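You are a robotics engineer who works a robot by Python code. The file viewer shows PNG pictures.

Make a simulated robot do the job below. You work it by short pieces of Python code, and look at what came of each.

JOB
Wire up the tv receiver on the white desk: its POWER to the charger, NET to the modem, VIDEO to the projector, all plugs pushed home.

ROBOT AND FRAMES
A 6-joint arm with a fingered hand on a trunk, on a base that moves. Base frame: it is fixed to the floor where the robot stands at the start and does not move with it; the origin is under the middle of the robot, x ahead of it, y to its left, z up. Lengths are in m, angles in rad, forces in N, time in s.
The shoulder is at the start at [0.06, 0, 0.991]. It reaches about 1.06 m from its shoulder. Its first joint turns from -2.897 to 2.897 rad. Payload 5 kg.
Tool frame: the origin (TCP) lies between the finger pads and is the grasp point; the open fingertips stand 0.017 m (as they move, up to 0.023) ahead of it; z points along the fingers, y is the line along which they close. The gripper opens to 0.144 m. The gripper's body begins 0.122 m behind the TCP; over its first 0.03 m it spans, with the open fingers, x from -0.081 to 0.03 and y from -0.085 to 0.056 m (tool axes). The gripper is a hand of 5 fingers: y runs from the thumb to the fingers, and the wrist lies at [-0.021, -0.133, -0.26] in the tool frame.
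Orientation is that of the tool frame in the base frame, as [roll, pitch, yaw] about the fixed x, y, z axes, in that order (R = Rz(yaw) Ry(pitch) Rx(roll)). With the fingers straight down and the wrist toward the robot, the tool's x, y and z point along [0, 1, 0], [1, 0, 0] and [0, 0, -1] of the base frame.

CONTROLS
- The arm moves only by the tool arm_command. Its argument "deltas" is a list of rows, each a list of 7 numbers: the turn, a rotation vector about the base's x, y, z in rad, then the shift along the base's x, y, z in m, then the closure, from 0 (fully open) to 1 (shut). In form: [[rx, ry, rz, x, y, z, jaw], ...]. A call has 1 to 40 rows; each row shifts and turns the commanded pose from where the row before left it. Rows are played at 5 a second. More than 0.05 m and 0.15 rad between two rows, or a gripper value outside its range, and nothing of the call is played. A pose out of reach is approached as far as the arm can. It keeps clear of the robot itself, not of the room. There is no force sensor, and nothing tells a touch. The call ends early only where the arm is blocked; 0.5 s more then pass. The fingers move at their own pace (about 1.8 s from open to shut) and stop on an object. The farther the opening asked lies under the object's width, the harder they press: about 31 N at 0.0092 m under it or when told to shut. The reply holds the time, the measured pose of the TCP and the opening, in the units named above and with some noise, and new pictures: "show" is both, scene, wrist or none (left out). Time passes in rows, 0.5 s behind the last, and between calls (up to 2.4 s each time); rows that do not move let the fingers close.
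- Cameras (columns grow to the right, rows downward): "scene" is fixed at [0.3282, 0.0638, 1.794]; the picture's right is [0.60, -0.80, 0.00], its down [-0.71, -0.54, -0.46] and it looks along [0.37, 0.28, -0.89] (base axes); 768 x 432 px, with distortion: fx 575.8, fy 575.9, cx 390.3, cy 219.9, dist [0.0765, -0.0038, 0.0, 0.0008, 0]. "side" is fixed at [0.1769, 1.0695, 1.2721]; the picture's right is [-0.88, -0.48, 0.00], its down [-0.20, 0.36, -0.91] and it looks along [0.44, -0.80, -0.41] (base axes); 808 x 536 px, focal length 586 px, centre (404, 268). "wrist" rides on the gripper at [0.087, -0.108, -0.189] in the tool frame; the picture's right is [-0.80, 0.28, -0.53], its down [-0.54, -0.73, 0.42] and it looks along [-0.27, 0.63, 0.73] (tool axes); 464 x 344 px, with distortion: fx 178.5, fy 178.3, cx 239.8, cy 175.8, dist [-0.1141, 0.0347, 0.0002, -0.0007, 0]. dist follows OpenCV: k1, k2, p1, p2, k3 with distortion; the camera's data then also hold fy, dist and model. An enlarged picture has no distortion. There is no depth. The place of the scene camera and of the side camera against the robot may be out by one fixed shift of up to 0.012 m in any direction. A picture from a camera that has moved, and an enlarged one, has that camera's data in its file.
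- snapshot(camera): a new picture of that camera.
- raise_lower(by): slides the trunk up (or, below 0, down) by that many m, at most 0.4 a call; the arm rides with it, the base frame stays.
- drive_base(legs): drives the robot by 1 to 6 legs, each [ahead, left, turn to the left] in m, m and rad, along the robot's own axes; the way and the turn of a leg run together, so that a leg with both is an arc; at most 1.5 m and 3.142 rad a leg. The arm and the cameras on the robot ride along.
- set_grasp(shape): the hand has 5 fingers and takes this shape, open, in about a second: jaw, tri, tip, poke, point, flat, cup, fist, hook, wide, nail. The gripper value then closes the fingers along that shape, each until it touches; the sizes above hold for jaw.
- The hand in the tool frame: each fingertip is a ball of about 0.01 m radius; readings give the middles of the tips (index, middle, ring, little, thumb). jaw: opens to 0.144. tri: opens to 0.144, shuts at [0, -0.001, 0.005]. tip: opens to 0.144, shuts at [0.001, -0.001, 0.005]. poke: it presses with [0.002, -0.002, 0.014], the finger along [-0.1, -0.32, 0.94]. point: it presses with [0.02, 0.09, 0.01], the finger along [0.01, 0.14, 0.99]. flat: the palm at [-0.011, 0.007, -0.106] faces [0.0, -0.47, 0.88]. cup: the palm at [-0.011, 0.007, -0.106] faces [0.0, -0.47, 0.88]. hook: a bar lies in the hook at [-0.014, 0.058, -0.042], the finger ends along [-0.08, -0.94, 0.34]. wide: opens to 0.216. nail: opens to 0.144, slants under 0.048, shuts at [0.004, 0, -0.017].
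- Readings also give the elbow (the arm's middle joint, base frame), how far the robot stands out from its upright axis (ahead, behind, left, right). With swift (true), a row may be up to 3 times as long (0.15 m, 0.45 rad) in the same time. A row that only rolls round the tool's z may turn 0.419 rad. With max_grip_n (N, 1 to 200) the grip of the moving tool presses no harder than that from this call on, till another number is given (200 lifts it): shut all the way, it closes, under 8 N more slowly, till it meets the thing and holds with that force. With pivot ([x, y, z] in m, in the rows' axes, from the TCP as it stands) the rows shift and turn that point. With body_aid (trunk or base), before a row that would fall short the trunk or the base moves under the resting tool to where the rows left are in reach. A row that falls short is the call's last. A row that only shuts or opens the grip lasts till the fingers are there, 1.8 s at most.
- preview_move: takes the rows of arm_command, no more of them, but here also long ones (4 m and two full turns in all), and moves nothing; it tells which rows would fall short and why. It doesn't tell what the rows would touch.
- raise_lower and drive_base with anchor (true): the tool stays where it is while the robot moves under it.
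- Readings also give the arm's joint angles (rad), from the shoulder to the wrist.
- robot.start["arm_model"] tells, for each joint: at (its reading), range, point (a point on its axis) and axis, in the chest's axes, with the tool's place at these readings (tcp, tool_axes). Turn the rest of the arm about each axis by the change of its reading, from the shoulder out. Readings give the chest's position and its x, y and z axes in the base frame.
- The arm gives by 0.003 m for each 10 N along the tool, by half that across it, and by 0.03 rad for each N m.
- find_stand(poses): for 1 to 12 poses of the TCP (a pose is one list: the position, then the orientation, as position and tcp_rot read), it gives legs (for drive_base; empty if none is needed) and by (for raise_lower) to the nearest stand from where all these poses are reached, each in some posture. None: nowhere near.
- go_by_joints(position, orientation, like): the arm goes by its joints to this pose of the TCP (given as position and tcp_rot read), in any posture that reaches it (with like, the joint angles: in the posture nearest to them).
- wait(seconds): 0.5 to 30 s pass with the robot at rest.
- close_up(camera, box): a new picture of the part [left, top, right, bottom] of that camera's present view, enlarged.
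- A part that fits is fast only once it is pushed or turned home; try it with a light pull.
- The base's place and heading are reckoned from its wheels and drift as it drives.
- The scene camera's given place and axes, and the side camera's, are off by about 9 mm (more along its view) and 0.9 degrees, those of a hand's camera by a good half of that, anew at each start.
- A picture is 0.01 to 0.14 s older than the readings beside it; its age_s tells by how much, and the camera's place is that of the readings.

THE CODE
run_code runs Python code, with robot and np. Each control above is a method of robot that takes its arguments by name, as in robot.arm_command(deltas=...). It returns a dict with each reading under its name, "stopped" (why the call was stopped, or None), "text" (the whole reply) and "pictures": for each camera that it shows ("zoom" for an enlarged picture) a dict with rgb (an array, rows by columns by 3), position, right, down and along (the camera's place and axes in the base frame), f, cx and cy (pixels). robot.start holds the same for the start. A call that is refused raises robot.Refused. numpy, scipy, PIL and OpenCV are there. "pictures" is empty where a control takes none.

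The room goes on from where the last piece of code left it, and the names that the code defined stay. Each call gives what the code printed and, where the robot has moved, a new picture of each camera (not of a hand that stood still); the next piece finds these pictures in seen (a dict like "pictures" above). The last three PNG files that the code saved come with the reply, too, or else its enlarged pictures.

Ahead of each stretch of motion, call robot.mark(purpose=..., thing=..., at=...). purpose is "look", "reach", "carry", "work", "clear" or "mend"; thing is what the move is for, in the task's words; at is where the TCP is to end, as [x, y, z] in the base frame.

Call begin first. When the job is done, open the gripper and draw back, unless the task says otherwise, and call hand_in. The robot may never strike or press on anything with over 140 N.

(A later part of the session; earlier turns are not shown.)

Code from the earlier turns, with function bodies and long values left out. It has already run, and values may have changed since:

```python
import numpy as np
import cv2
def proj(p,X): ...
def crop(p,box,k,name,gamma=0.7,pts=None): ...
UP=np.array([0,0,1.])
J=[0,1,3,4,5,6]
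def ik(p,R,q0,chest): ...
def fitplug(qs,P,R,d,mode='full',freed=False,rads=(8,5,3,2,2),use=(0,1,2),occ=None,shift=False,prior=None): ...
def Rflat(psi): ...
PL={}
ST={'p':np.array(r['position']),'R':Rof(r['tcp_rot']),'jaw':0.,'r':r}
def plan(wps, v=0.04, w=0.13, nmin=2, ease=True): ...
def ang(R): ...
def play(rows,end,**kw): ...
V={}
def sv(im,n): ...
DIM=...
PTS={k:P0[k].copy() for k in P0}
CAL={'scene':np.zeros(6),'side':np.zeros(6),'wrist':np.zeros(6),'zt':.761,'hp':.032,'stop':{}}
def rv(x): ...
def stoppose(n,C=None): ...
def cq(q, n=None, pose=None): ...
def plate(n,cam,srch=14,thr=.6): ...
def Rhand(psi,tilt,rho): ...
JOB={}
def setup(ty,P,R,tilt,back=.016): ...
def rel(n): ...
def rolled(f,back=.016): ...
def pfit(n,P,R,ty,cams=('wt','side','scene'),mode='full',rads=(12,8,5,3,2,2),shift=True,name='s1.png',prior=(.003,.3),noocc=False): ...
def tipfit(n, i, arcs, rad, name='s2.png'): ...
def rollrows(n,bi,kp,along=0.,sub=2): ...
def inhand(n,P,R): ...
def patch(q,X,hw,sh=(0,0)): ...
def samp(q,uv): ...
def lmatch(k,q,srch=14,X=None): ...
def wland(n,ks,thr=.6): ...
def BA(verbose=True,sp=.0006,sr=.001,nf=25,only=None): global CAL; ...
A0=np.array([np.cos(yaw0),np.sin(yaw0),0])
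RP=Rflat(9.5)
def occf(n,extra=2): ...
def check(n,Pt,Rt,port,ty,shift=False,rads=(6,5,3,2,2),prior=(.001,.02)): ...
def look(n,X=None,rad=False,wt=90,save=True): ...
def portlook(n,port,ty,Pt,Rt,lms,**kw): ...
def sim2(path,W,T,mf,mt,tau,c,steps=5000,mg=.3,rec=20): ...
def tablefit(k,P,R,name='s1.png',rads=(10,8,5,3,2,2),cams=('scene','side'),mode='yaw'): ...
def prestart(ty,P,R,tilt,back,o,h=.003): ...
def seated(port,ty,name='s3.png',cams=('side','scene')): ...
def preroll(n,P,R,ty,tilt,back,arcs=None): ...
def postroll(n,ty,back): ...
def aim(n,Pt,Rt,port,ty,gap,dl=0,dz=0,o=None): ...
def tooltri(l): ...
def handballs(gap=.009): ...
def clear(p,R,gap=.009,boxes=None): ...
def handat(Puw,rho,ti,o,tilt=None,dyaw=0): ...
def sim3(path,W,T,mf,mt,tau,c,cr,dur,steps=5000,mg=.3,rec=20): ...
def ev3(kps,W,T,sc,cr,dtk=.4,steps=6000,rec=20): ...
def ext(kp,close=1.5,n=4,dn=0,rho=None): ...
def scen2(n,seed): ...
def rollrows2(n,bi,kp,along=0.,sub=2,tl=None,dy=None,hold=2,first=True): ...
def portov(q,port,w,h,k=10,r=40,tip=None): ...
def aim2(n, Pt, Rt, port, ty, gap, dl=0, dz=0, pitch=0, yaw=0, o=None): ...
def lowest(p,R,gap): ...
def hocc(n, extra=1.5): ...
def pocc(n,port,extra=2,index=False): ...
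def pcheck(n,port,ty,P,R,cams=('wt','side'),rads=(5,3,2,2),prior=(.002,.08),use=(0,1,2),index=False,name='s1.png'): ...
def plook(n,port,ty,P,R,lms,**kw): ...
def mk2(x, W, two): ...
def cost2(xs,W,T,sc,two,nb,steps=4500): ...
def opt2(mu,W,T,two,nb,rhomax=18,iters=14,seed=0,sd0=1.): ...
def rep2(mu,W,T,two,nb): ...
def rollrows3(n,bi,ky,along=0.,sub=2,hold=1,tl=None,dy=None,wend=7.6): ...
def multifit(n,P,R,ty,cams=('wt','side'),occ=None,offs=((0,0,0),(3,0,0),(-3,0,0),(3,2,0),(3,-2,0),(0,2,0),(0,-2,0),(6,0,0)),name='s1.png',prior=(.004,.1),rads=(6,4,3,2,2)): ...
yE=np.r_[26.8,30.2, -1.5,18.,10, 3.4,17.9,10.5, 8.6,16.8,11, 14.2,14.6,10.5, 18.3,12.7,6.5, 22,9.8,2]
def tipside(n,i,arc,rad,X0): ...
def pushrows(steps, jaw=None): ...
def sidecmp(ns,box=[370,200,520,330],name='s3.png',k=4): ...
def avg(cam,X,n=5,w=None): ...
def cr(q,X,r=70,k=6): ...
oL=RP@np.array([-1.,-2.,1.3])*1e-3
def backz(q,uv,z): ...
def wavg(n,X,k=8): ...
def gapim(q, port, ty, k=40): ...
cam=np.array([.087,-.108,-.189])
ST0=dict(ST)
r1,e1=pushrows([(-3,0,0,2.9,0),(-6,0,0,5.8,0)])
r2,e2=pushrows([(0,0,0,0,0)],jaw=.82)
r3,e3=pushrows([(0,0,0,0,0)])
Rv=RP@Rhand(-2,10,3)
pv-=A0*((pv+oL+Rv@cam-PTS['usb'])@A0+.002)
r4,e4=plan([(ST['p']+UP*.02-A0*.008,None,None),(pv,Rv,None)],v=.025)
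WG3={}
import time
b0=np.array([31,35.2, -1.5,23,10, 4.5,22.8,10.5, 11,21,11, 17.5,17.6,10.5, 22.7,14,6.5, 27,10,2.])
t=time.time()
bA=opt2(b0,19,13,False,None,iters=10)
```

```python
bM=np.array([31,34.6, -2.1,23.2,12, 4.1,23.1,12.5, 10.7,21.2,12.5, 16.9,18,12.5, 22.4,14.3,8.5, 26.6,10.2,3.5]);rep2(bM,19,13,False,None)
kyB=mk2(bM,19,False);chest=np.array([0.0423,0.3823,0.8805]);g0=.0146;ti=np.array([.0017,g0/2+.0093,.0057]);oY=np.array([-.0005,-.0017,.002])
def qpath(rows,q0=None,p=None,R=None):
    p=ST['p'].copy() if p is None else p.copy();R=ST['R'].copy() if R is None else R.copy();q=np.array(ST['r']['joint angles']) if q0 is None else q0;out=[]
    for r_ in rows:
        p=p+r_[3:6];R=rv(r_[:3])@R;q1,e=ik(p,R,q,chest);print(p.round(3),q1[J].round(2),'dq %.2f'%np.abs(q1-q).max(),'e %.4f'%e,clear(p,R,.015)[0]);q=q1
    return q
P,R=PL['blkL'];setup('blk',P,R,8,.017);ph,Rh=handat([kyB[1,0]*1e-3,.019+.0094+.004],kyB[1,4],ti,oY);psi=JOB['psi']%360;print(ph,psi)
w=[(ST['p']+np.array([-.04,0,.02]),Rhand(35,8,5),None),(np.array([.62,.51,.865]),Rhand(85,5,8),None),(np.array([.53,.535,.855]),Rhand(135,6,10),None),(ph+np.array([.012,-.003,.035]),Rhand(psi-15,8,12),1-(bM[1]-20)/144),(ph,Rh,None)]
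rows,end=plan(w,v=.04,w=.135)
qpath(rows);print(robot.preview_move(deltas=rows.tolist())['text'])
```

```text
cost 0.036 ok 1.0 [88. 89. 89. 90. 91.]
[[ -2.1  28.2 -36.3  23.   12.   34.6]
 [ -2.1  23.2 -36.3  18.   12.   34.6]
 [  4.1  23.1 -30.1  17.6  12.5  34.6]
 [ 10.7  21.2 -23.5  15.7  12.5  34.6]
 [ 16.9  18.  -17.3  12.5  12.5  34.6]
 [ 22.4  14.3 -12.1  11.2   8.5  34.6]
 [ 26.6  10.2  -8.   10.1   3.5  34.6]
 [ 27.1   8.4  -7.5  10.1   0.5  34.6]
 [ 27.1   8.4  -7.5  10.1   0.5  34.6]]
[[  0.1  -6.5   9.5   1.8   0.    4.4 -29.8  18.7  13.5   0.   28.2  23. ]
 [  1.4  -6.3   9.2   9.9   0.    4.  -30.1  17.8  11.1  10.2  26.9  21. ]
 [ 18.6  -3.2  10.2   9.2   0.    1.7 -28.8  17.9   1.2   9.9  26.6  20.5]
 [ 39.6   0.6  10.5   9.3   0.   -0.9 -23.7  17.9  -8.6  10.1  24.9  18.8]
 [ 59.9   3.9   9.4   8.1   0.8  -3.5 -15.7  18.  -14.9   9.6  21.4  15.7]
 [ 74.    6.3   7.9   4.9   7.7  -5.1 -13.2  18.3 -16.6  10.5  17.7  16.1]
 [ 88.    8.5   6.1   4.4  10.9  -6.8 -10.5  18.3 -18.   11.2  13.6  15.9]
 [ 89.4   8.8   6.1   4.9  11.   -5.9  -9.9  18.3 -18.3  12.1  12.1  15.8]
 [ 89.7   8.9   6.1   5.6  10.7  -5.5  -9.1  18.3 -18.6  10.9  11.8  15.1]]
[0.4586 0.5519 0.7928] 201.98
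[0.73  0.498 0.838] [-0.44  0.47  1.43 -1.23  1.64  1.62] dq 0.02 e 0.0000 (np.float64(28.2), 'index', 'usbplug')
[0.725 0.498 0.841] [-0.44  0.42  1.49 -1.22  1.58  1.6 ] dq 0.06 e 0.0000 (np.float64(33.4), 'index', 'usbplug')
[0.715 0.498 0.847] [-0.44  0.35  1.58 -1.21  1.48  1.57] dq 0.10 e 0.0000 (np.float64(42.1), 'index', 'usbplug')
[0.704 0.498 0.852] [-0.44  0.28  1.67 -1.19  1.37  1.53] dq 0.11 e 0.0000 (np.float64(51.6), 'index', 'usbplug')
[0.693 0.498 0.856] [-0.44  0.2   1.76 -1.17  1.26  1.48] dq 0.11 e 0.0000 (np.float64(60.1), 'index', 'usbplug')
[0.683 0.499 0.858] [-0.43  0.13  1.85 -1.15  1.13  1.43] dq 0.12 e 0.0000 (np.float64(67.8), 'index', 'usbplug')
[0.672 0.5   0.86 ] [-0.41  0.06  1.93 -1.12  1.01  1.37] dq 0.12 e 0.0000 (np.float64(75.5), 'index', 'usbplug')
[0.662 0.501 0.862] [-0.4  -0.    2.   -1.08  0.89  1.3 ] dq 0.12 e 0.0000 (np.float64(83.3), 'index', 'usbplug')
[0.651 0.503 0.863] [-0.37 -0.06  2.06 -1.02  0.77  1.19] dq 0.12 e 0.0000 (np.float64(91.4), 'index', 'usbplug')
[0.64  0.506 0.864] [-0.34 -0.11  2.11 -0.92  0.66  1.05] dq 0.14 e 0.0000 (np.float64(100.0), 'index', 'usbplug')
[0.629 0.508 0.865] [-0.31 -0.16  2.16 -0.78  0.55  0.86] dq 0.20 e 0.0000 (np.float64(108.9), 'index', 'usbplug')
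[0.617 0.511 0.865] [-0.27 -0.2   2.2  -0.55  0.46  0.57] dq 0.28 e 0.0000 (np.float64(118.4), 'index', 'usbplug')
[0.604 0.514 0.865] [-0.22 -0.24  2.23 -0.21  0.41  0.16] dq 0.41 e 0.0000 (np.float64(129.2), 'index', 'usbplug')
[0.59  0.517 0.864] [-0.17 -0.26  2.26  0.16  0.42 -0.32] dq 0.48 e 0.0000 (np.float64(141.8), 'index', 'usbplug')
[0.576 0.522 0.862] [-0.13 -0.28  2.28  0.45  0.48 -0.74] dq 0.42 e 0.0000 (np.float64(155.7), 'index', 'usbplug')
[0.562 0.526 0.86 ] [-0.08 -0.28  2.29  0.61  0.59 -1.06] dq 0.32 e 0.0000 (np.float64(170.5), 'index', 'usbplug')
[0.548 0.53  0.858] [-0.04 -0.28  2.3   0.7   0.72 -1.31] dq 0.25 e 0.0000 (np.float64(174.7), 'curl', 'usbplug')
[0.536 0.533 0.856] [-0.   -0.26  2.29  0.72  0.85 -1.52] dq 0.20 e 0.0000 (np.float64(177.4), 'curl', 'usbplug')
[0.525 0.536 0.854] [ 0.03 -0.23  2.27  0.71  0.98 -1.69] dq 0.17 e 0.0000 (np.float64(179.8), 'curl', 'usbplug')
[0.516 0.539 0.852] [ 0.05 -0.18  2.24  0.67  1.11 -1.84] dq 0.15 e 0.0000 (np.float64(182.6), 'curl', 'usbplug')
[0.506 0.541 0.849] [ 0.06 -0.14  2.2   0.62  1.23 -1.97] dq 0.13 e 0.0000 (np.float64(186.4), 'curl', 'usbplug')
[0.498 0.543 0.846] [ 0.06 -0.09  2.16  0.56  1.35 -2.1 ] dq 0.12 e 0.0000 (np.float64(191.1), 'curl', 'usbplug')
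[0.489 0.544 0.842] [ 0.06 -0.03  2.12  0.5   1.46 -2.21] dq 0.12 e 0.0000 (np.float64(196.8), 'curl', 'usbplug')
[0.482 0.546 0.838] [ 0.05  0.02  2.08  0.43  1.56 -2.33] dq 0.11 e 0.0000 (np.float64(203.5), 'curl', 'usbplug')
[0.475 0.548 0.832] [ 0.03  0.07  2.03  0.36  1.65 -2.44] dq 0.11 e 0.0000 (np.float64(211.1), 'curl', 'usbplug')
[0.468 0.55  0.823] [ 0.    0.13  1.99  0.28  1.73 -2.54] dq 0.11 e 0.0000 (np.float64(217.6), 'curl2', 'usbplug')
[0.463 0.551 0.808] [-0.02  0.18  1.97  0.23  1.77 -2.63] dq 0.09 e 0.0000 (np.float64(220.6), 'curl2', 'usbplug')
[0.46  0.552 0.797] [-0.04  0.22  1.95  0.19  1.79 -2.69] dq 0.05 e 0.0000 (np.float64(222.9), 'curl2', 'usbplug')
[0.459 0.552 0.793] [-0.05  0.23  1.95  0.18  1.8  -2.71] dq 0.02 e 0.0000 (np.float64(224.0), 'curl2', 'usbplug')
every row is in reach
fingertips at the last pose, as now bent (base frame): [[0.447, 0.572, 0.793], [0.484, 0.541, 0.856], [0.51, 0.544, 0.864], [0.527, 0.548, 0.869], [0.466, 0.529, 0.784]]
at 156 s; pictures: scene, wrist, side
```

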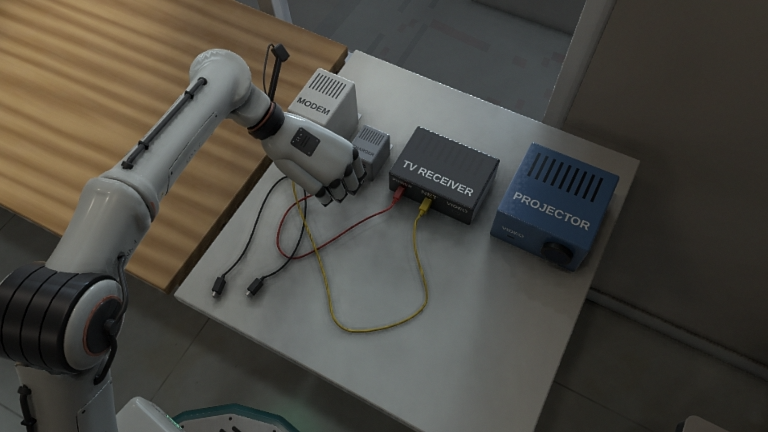

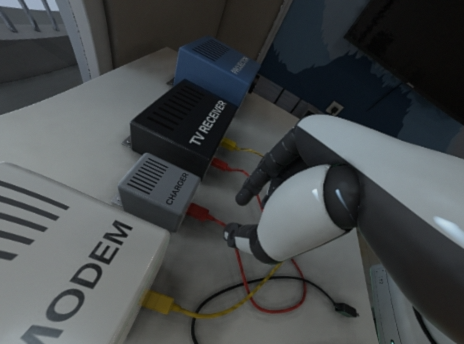

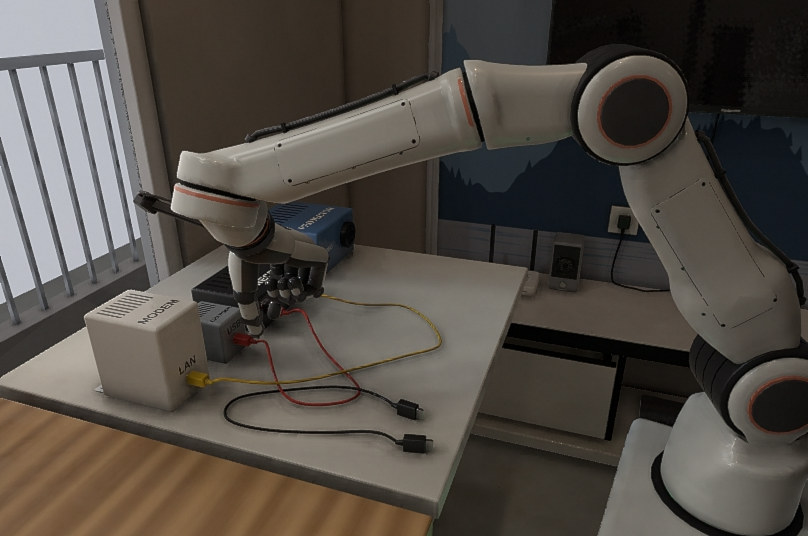

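```python
def boxclear(p,R,gap,P,Rp,ty):
    L,W,T,tl,tw,tt=DIM[ty];best=(1e9,'')
    for nm,c,r_ in handballs(gap):
        x=Rp.T@(p+R@c-P)
        for lo,hi in (([-L,-W/2,-T/2],[0,W/2,T/2]),([0,-tw/2,-tt/2],[tl,tw/2,tt/2])):
            best=min(best,(round((np.linalg.norm(x-np.clip(x,lo,hi))-r_)*1e3,1),nm))
    return best
for k in kyB[1:-1]:
    p,R=handat([k[0]*1e-3,k[1]*1e-3+.004],k[4],ti,np.zeros(3));q,e=ik(p,R,np.array([-.05,.23,0,1.95,.18,1.8,-2.71]),chest)
    print(k.round(1),boxclear(p,R,g0,*PL['blkR'],'blk'),q[J].round(2))
sc=robot.snapshot(camera='scene')['pictures']['scene'];sc['cam']='scene'
q=avg('scene',np.array([.58,.53,.765]),3,330);im=((q['rgb']/255.)**.6*255).astype(np.uint8);sv(crop(q,[0,0,768,432],2,None,.6),'s1.png');QB=q
```

```text
[ -2.1  23.2 -36.3  18.   12.   34.6] (np.float64(9.4), 'thumb') [-0.04  0.23  1.95  0.18  1.79 -2.71]
[  4.1  23.1 -30.1  17.6  12.5  34.6] (np.float64(13.4), 'thumb') [-0.05  0.23  1.96  0.19  1.79 -2.71]
[ 10.7  21.2 -23.5  15.7  12.5  34.6] (np.float64(17.4), 'thumb') [-0.07  0.23  1.97  0.21  1.77 -2.7 ]
[ 16.9  18.  -17.3  12.5  12.5  34.6] (np.float64(20.1), 'thumb') [-0.08  0.23  1.98  0.22  1.76 -2.69]
[ 22.4  14.3 -12.1  11.2   8.5  34.6] (np.float64(25.7), 'thumb') [-0.12  0.2   1.99  0.22  1.69 -2.6 ]
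[26.6 10.2 -8.  10.1  3.5 34.6] (np.float64(31.1), 'thumb') [-0.17  0.17  2.    0.2   1.61 -2.5 ]
[27.1  8.4 -7.5 10.1  0.5 34.6] (np.float64(33.0), 'thumb') [-0.2   0.15  2.    0.18  1.57 -2.44]
at 156 s; pictures: s1.png
```

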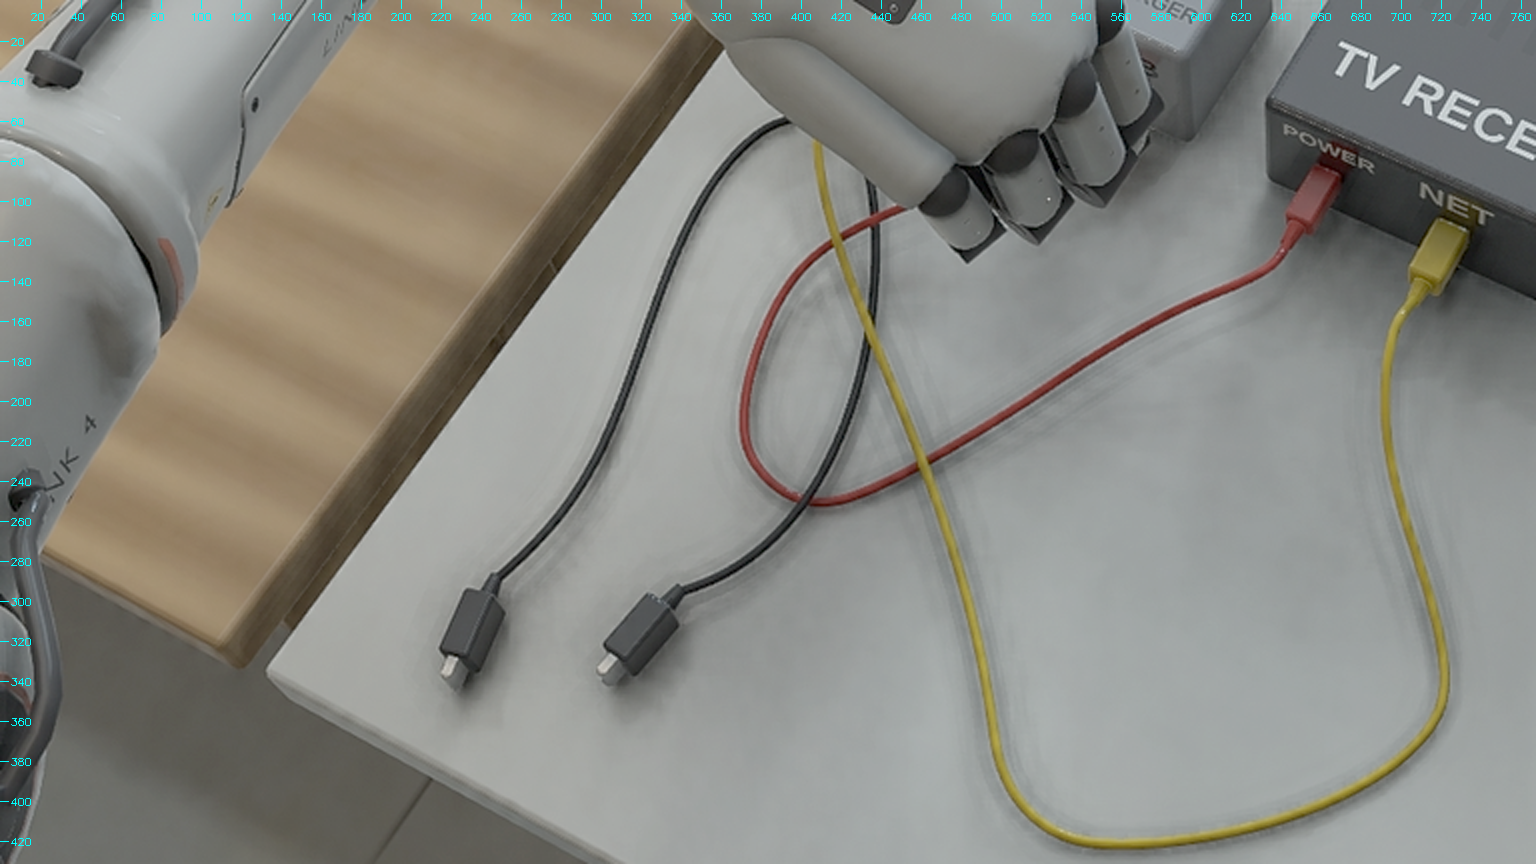

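```python
tr=np.array([(497,578),(560,520),(610,440),(645,340),(680,250),(720,175),(790,122),(840,125),(870,180),(877,250),(865,350),(835,450),(790,525),(730,572),(682,592)])/2
X=np.array([backz(QB,u,.768) for u in tr]);print(X[:,:2].round(3).tolist(),np.r_[0,np.cumsum(np.linalg.norm(np.diff(X,axis=0),axis=1))].round(3))
print('desk edge',[backz(QB,np.array(u)/2,CAL['zt']).round(3) for u in ((268,672),(500,352))])
jB=1-(bM[1]-20)/144
w=[(ST['p']+np.array([-.04,0,.02]),Rhand(35,7,0),None),(np.array([.62,.51,.865]),Rhand(85,3,-6),None),(np.array([.53,.535,.855]),Rhand(135,5,0),None),(ph+np.array([.012,-.003,.035]),Rhand(psi-15,8,10),jB),(ph,Rh,None)]
rows,end=plan(w,v=.04,w=.14)
qpath(rows);print(robot.preview_move(deltas=rows.tolist())['text'])
```

```text
[[0.47, 0.569], [0.503, 0.567], [0.541, 0.576], [0.583, 0.596], [0.623, 0.614], [0.66, 0.626], [0.698, 0.62], [0.71, 0.601], [0.697, 0.573], [0.673, 0.547], [0.635, 0.52], [0.593, 0.499], [0.557, 0.492], [0.528, 0.497], [0.51, 0.506]] [0.    0.033 0.072 0.119 0.163 0.202 0.24  0.262 0.294 0.328 0.376 0.422 0.459 0.489 0.509]
desk edge [array([0.388, 0.616, 0.761]), array([0.544, 0.644, 0.761])]
[0.73  0.498 0.838] [-0.44  0.47  1.43 -1.22  1.64  1.61] dq 0.02 e 0.0000 (np.float64(28.2), 'index', 'usbplug')
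[0.724 0.498 0.842] [-0.43  0.42  1.49 -1.2   1.57  1.58] dq 0.06 e 0.0000 (np.float64(33.5), 'index', 'usbplug')
[0.714 0.498 0.847] [-0.43  0.35  1.57 -1.16  1.47  1.53] dq 0.10 e 0.0000 (np.float64(42.2), 'index', 'usbplug')
[0.703 0.498 0.853] [-0.41  0.27  1.65 -1.11  1.36  1.45] dq 0.11 e 0.0000 (np.float64(51.9), 'index', 'usbplug')
[0.692 0.498 0.856] [-0.4   0.2   1.72 -1.05  1.25  1.35] dq 0.11 e 0.0000 (np.float64(60.3), 'index', 'usbplug')
[0.681 0.499 0.859] [-0.38  0.15  1.78 -0.99  1.15  1.24] dq 0.11 e 0.0000 (np.float64(68.2), 'index', 'usbplug')
[0.67  0.5   0.861] [-0.36  0.1   1.83 -0.92  1.06  1.11] dq 0.13 e 0.0000 (np.float64(76.1), 'index', 'usbplug')
[0.659 0.502 0.862] [-0.33  0.05  1.88 -0.83  0.98  0.96] dq 0.15 e 0.0000 (np.float64(83.8), 'index', 'usbplug')
[0.648 0.504 0.864] [-0.31  0.02  1.91 -0.72  0.91  0.78] dq 0.18 e 0.0000 (np.float64(90.4), 'index', 'usbplug')
[0.637 0.506 0.864] [-0.28 -0.02  1.93 -0.6   0.86  0.58] dq 0.20 e 0.0000 (np.float64(96.7), 'index', 'usbplug')
[0.625 0.509 0.865] [-0.26 -0.04  1.95 -0.48  0.83  0.36] dq 0.22 e 0.0000 (np.float64(104.5), 'index', 'usbplug')
[0.613 0.512 0.865] [-0.23 -0.07  1.99 -0.34  0.8   0.13] dq 0.22 e 0.0000 (np.float64(114.6), 'index', 'usbplug')
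[0.599 0.515 0.864] [-0.21 -0.11  2.03 -0.18  0.76 -0.1 ] dq 0.24 e 0.0000 (np.float64(126.2), 'index2', 'mod')
[0.584 0.519 0.863] [-0.18 -0.14  2.07 -0.02  0.75 -0.36] dq 0.26 e 0.0000 (np.float64(140.2), 'index2', 'mod')
[0.568 0.524 0.861] [-0.15 -0.17  2.11  0.13  0.77 -0.62] dq 0.26 e 0.0000 (np.float64(156.3), 'index2', 'mod')
[0.554 0.528 0.859] [-0.13 -0.19  2.13  0.26  0.81 -0.88] dq 0.25 e 0.0000 (np.float64(166.0), 'curl', 'usbplug')
[0.54  0.532 0.857] [-0.1  -0.19  2.15  0.35  0.88 -1.11] dq 0.24 e 0.0000 (np.float64(170.0), 'curl', 'usbplug')
[0.529 0.535 0.855] [-0.07 -0.19  2.16  0.42  0.96 -1.33] dq 0.22 e 0.0000 (np.float64(174.1), 'curl', 'usbplug')
[0.518 0.538 0.852] [-0.04 -0.16  2.15  0.46  1.07 -1.55] dq 0.21 e 0.0000 (np.float64(177.7), 'curl', 'usbplug')
[0.508 0.54  0.85 ] [-0.02 -0.13  2.13  0.47  1.18 -1.74] dq 0.19 e 0.0000 (np.float64(182.3), 'curl', 'usbplug')
[0.499 0.542 0.847] [ 0.   -0.09  2.11  0.46  1.3  -1.91] dq 0.17 e 0.0000 (np.float64(187.9), 'curl', 'usbplug')
[0.491 0.544 0.843] [ 0.01 -0.04  2.09  0.43  1.41 -2.07] dq 0.16 e 0.0000 (np.float64(194.5), 'curl', 'usbplug')
[0.483 0.546 0.838] [ 0.01  0.01  2.06  0.39  1.51 -2.22] dq 0.15 e 0.0000 (np.float64(202.0), 'curl', 'usbplug')
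[0.475 0.548 0.832] [ 0.01  0.06  2.03  0.34  1.61 -2.36] dq 0.14 e 0.0000 (np.float64(210.4), 'curl', 'usbplug')
[0.468 0.549 0.824] [-0.01  0.11  1.99  0.28  1.71 -2.5 ] dq 0.14 e 0.0000 (np.float64(217.9), 'curl2', 'usbplug')
[0.463 0.551 0.809] [-0.03  0.18  1.97  0.22  1.76 -2.61] dq 0.11 e 0.0000 (np.float64(220.8), 'curl2', 'usbplug')
[0.46  0.552 0.797] [-0.04  0.22  1.95  0.19  1.79 -2.68] dq 0.07 e 0.0000 (np.float64(222.9), 'curl2', 'usbplug')
[0.459 0.552 0.793] [-0.05  0.23  1.95  0.18  1.8  -2.71] dq 0.02 e 0.0000 (np.float64(224.0), 'curl2', 'usbplug')
every row is in reach
fingertips at the last pose, as now bent (base frame): [[0.447, 0.572, 0.793], [0.485, 0.541, 0.856], [0.51, 0.544, 0.864], [0.528, 0.548, 0.869], [0.467, 0.529, 0.784]]
at 156 s; pictures: scene, wrist, side
```

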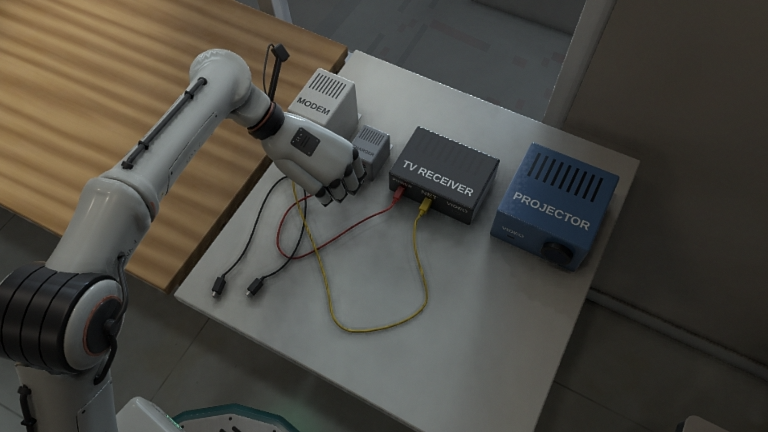

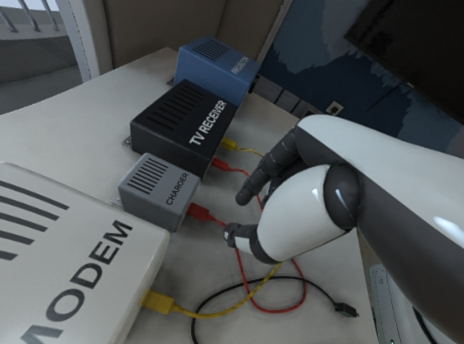

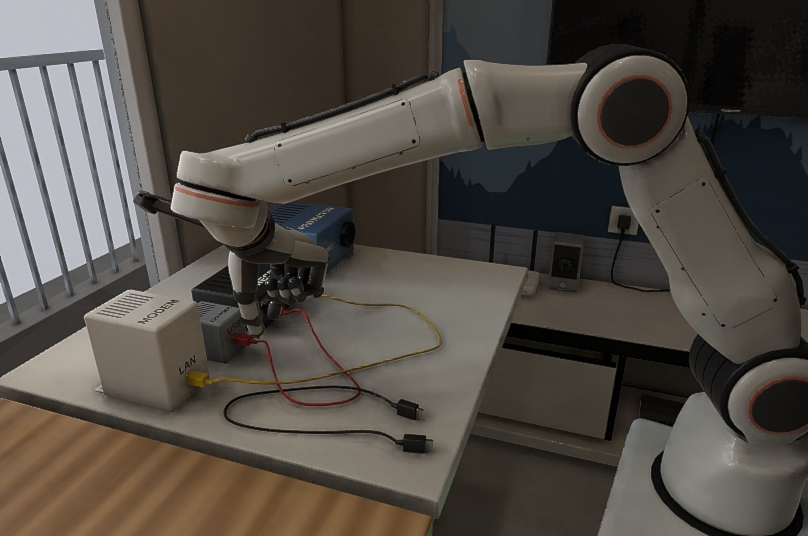

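```python
w[-1]=(ph+UP*.001,Rh,None);rows,end=plan(w,v=.04,w=.14)
robot.mark(purpose='reach',thing='black video plug (left)',at=end[0].tolist())
r=play(rows,end,max_grip_n=14)
D=look('BR',X=PL['blkL'][0]-PL['blkL'][1][:,0]*.014,rad=True);rel('BR')
```

```text
t 161.9 rows 28 pos [0.4573, 0.5506, 0.7957] err mm [-1.3 -1.3  1.9] rot err deg [ 0.27 -0.04  0.13] open 0.0139 
 tips [0.0007, 0.0173, 0.0061] [-0.0007, -0.0184, 0.0041] q [-0.037, 0.227, 0.0, 1.944, 0.175, 1.813, -2.717]
stop BR cmd [0.4586 0.5519 0.7938] read-cmd [-1.3 -1.3  1.9] cam-cmd [-1.3 -3.4  3.3] rot read [ 0.27 -0.04  0.13] cam [ 0.22 -0.01 -0.01]
index u -1.8 w 33.7 along -0.8
thumb u -37.0 w 27.9 along -2.5
at 162 s; pictures: scene, wrist, side, s1.png, s2.png, s3.png
```

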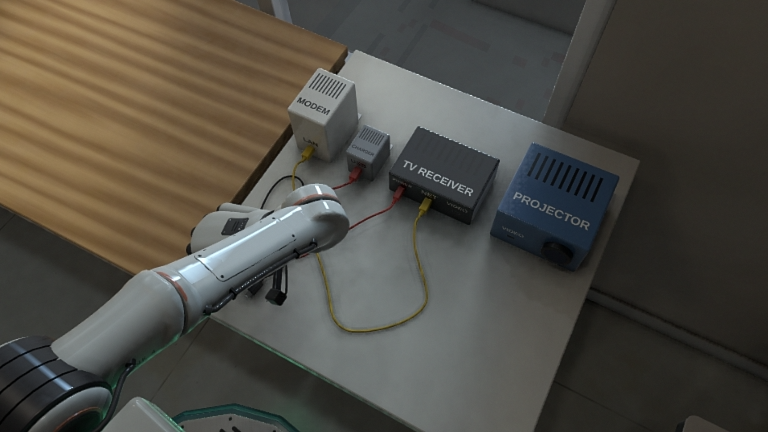

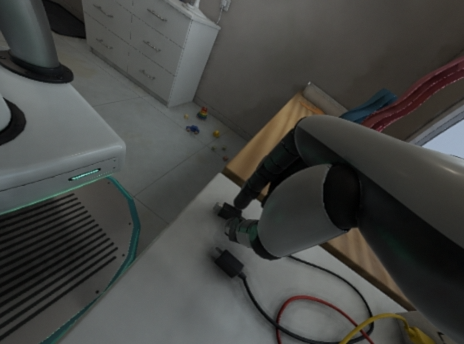

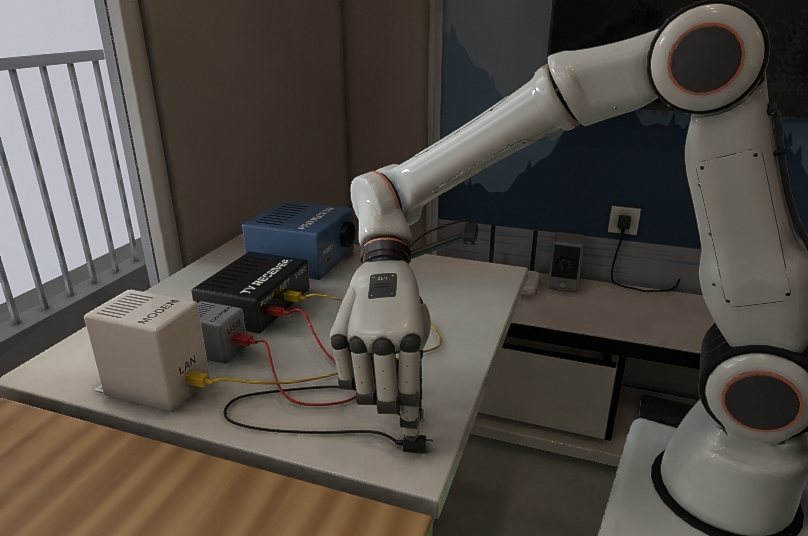

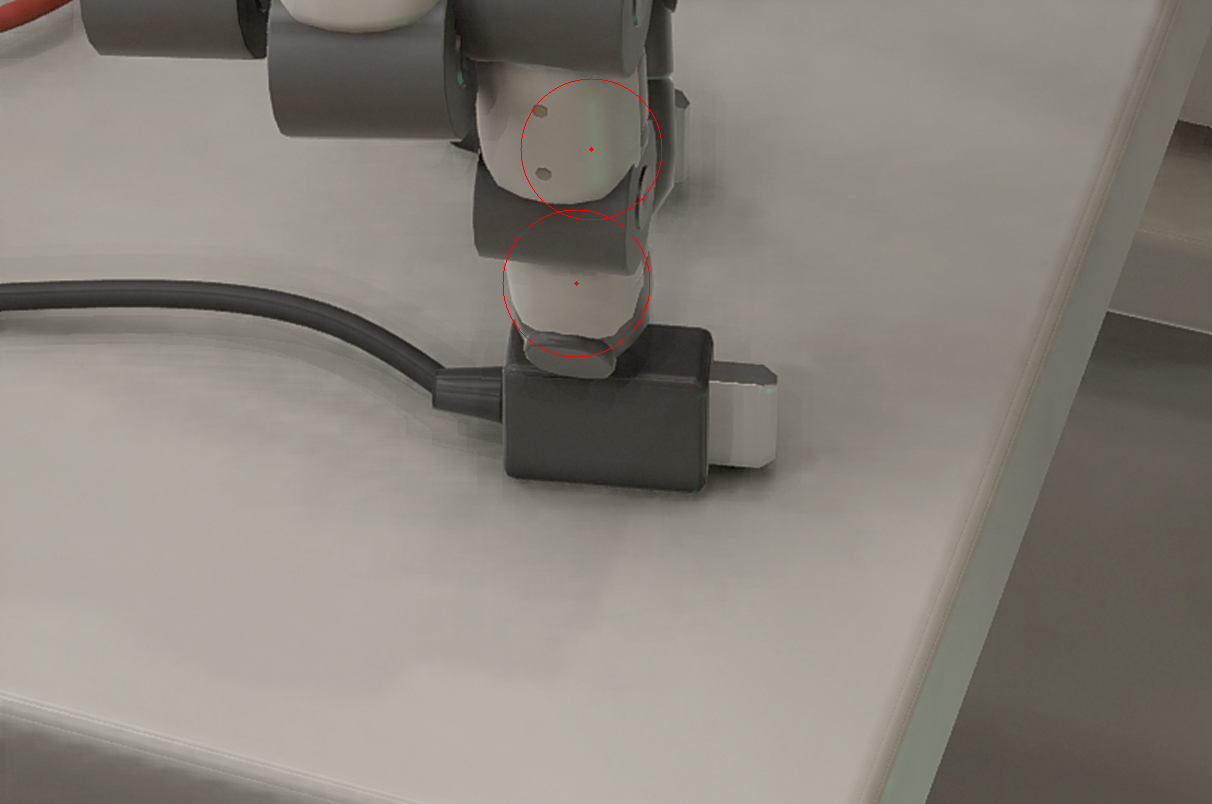

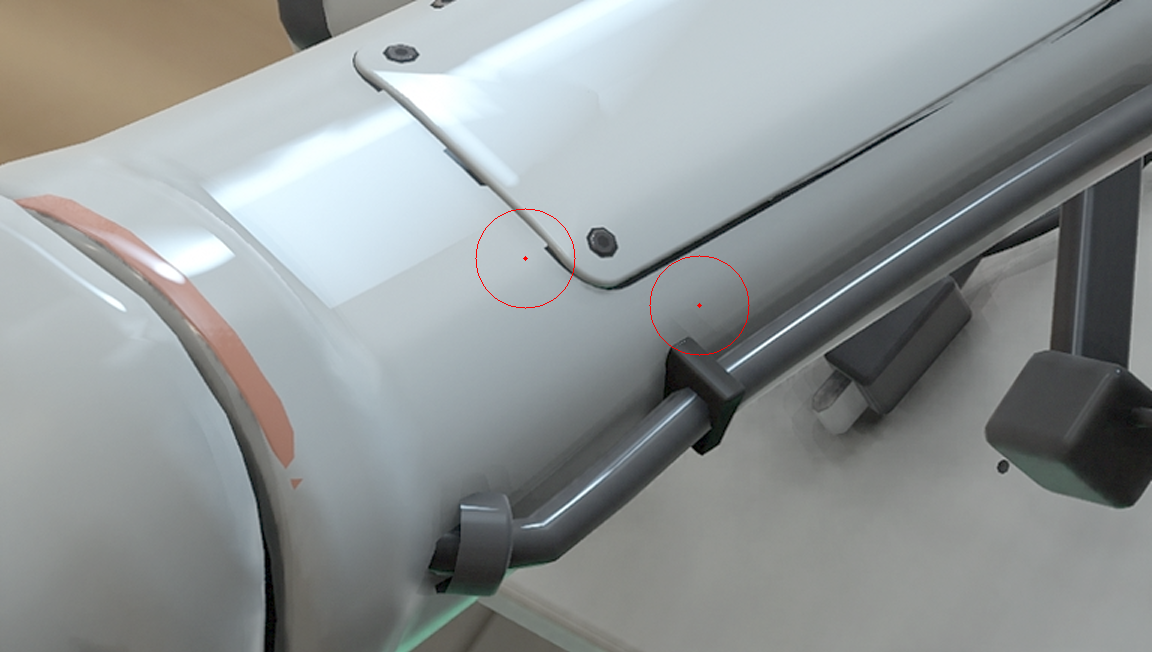

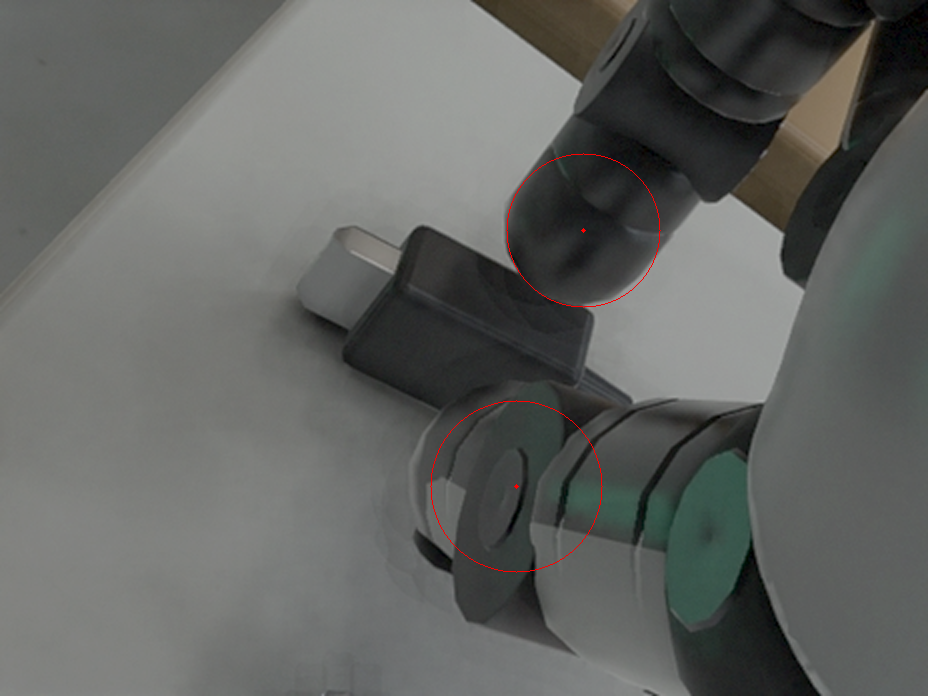

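```python
plate('BR','side');BA(False,nf=10);print('true-cmd',((stoppose('BR')[0]-ST['p'])*1e3).round(1))
P,R=pfit('BR',*PL['blkL'],'blk',cams=('wt','side'),rads=(6,4,3,2,2))
bi=tipfit('BR',0,{'wt':(45,200),'side':(-15,50)},.0094)
setup('blk',P,R,8,.017);rel('BR');b=bi-JOB['piv'];print('ball u %.1f w %.1f along %.1f'%(b@JOB['u']*1e3,b[2]*1e3,b@JOB['a']*1e3))
```

```text
plate BR side [0.85 5.16] 0.76
true-cmd [-1.  -1.7  1.9]
front [0.4347 0.5552 0.7704] yaw/pitch/roll [-158.38    0.02   89.64] mid height 0.0098 e 0.25 shifts [[0.0, 0.0], [-0.7, -0.3]]
tip 0 r 9.6 tool [0.0012 0.0173 0.0064] reading [0.0007 0.0173 0.0061]
index u -1.5 w 32.9 along -0.8
thumb u -36.7 w 27.1 along -2.7
ball u -1.4 w 32.7 along -0.2
at 162 s; pictures: s1.png, s2.png
```

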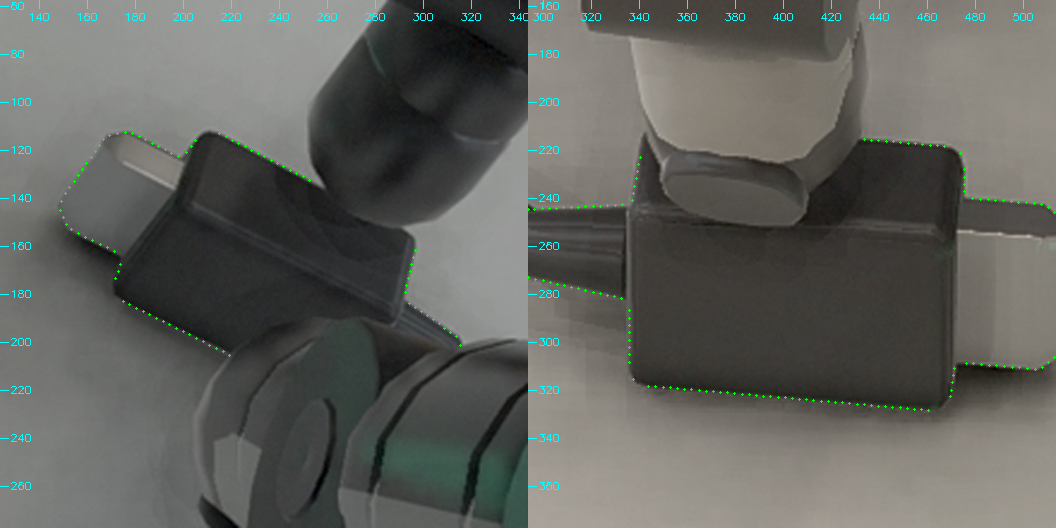

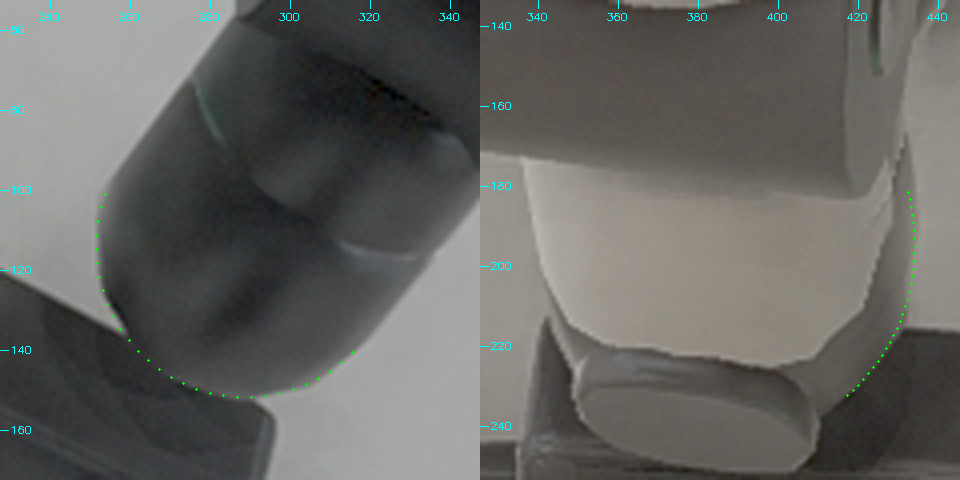

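```python
JOB['piv'][2]=CAL['zt']+.0003
rows,end=rollrows3('BR',bi,kyB,0.)
print(len(rows),(rows[:,3:6]*1e3).round(1).tolist(),np.degrees(np.linalg.norm(rows[:,:3],axis=1)).round(1))
robot.mark(purpose='reach',thing='black video plug (left)',at=end[0].tolist())
r=play(rows,end)
D=look('BS',X=JOB['piv']+JOB['u']*.0095+UP*.0065,rad=False);plate('BS','side');BA(False,nf=10);rel('BS')
P,R=multifit('BS',*rolled(89,.017),'blk',name='s2.png');Pt,Rt=inhand('BS',P,R)
```

```text
15 [[-0.1, -0.8, -5.2], [0.0, 0.0, -4.0], [-1.1, 2.8, -0.1], [-1.2, 2.9, -0.1], [-1.2, 3.1, -0.7], [-1.2, 3.1, -1.2], [-1.2, 2.9, -1.5], [-1.1, 2.8, -1.7], [-1.1, 2.7, -1.3], [-1.0, 2.6, -1.1], [-1.0, 2.6, -1.3], [-0.7, 1.7, -1.2], [-0.2, 0.5, -0.9], [-0.1, 0.2, -0.7], [0.0, 0.0, 0.0]] [0.4 0.  0.3 0.2 0.  0.  0.  0.  1.4 2.6 2.6 2.4 1.7 1.3 0. ]
t 165.4 rows 15 pos [0.4483, 0.5757, 0.7774] err mm [ 0.9 -3.3  4.8] rot err deg [-0.35 -0.24  0.06] open 0.0141 
 tips [0.0011, 0.0187, 0.0052] [0.0003, -0.0193, 0.0043] q [-0.199, 0.155, 0.0, 1.997, 0.173, 1.567, -2.435]
stop BS cmd [0.4474 0.579  0.7726] read-cmd [ 0.9 -3.3  4.8] cam-cmd [-0.4 -3.7  5.2] rot read [-0.35 -0.24  0.06] cam [-0.25 -0.08  0.09]
plate BS side [5.19 0.22] 0.77
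index u 26.8 w 11.2 along -0.6
thumb u -11.2 w 11.8 along -1.6
score 0.67 front [0.4307 0.5691 0.7672] [-157.31   -0.3    -4.49] mid height 0.0066
in hand: front [16.5 -0.3 12.2] angles [ 0.99 -8.29 -4.07] tips in plug frame [array([-16.5, -19. ,   3.4]), array([-16.8,  18.8,   6.9])]
at 165 s; pictures: scene, wrist, side, s1.png, s3.png, s2.png
```

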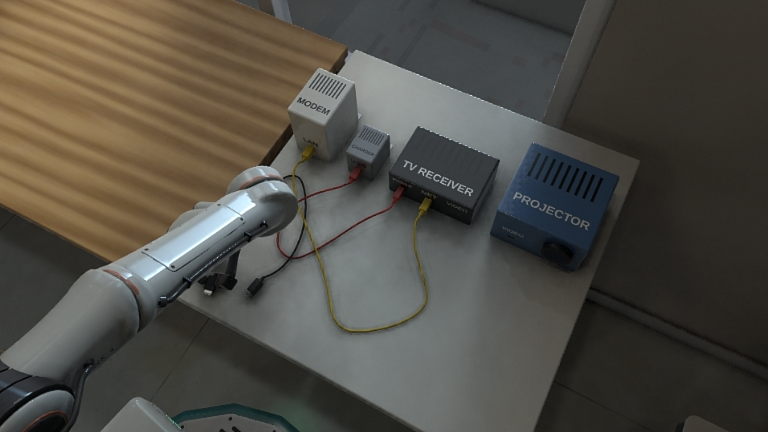

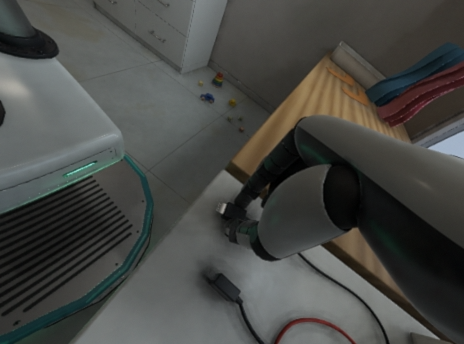

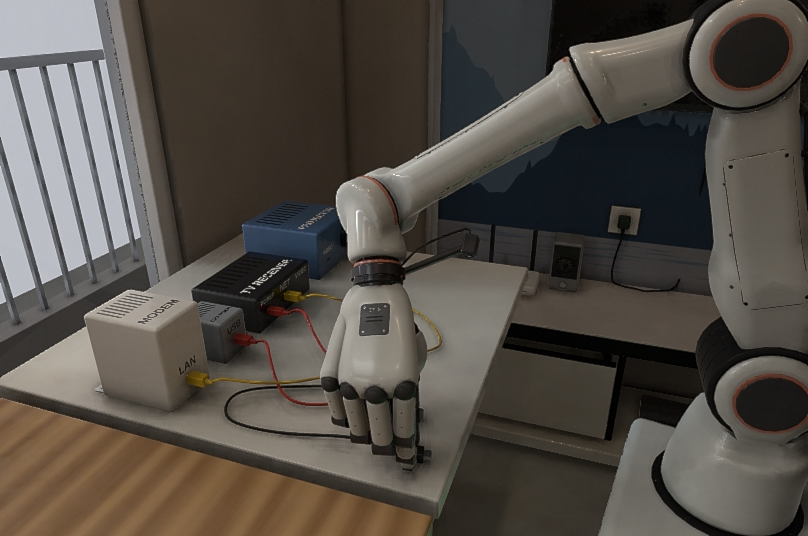

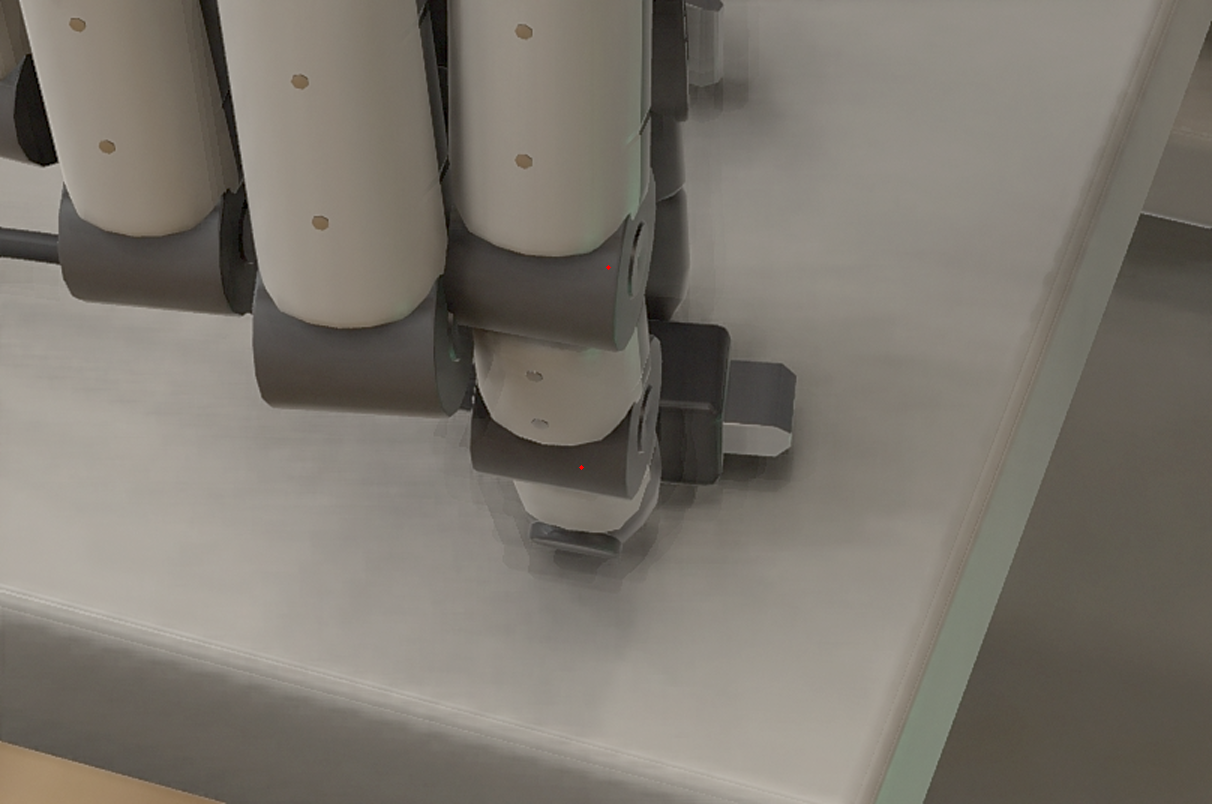

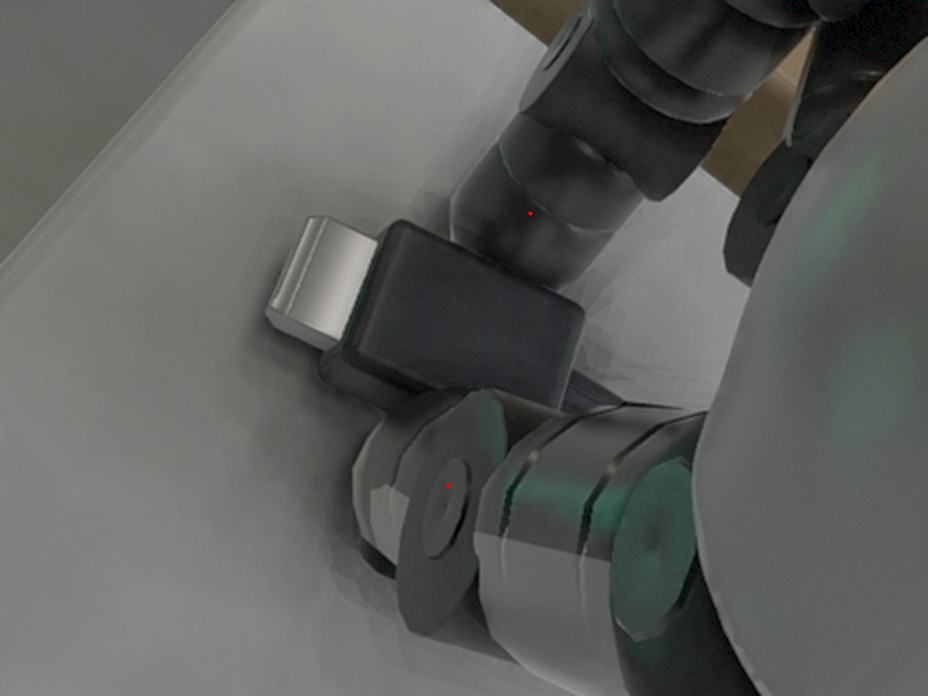

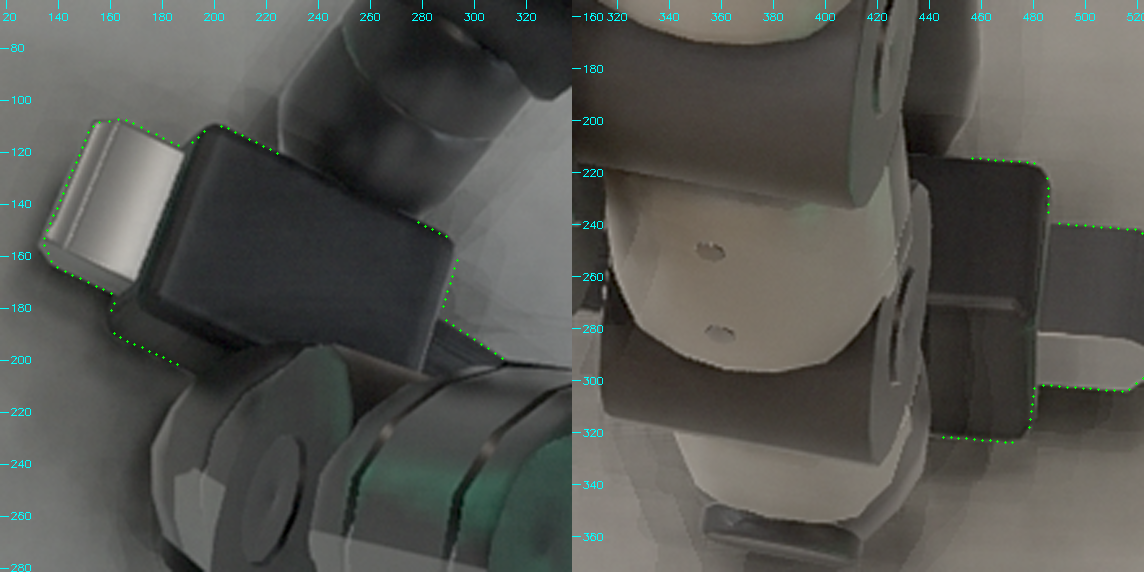

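```python
def wire(q,P,R,ty,r=75,k=6,X=None,g=.5):
    L,W,T,tl,tw,tt=DIM[ty];c=proj(q,P-R[:,0]*.006 if X is None else X)[0];bx=[int(c[0])-r,int(c[1])-r,int(c[0])+r,int(c[1])+r];im=crop(q,bx,k,None,g).copy();e=.00035
    for sy in (1,-1):
        for sz in (1,-1):
            for a,b in (([-L+.001,sy*(W/2-e),sz*(T/2-e)],[-.001,sy*(W/2-e),sz*(T/2-e)]),([0,sy*tw/2,sz*tt/2],[tl-.002,sy*tw/2,sz*tt/2])):
                for u in proj(q,P+np.linspace(a,b,8)@R.T): cv2.circle(im,tuple(((u-bx[:2]+.5)*k).round().astype(int)),2,(0,255,0) if sz>0 else (255,0,0),-1)
    return im
qs=[cq(V['BS'][c],'BS') for c in ('wt','side')]
P0f,R0f=rolled(90,.017);P2,R2,d,sh,e=fitplug(qs,P,Rflat(ang(R)[0]),DIM['blk'],'full',rads=(3,2,2),occ=hocc('BS'),prior=(.003,.001));print(P2,ang(R2),e)
sv(np.vstack([np.hstack([wire(q,P,R,'blk') for q in qs]),np.hstack([wire(q,P2,R2,'blk') for q in qs])]),'s1.png')
```

```text
[0.4307 0.5692 0.767 ] [-157.29   -0.01   -0.01] 0.5241170225662473
at 165 s; pictures: s1.png
```

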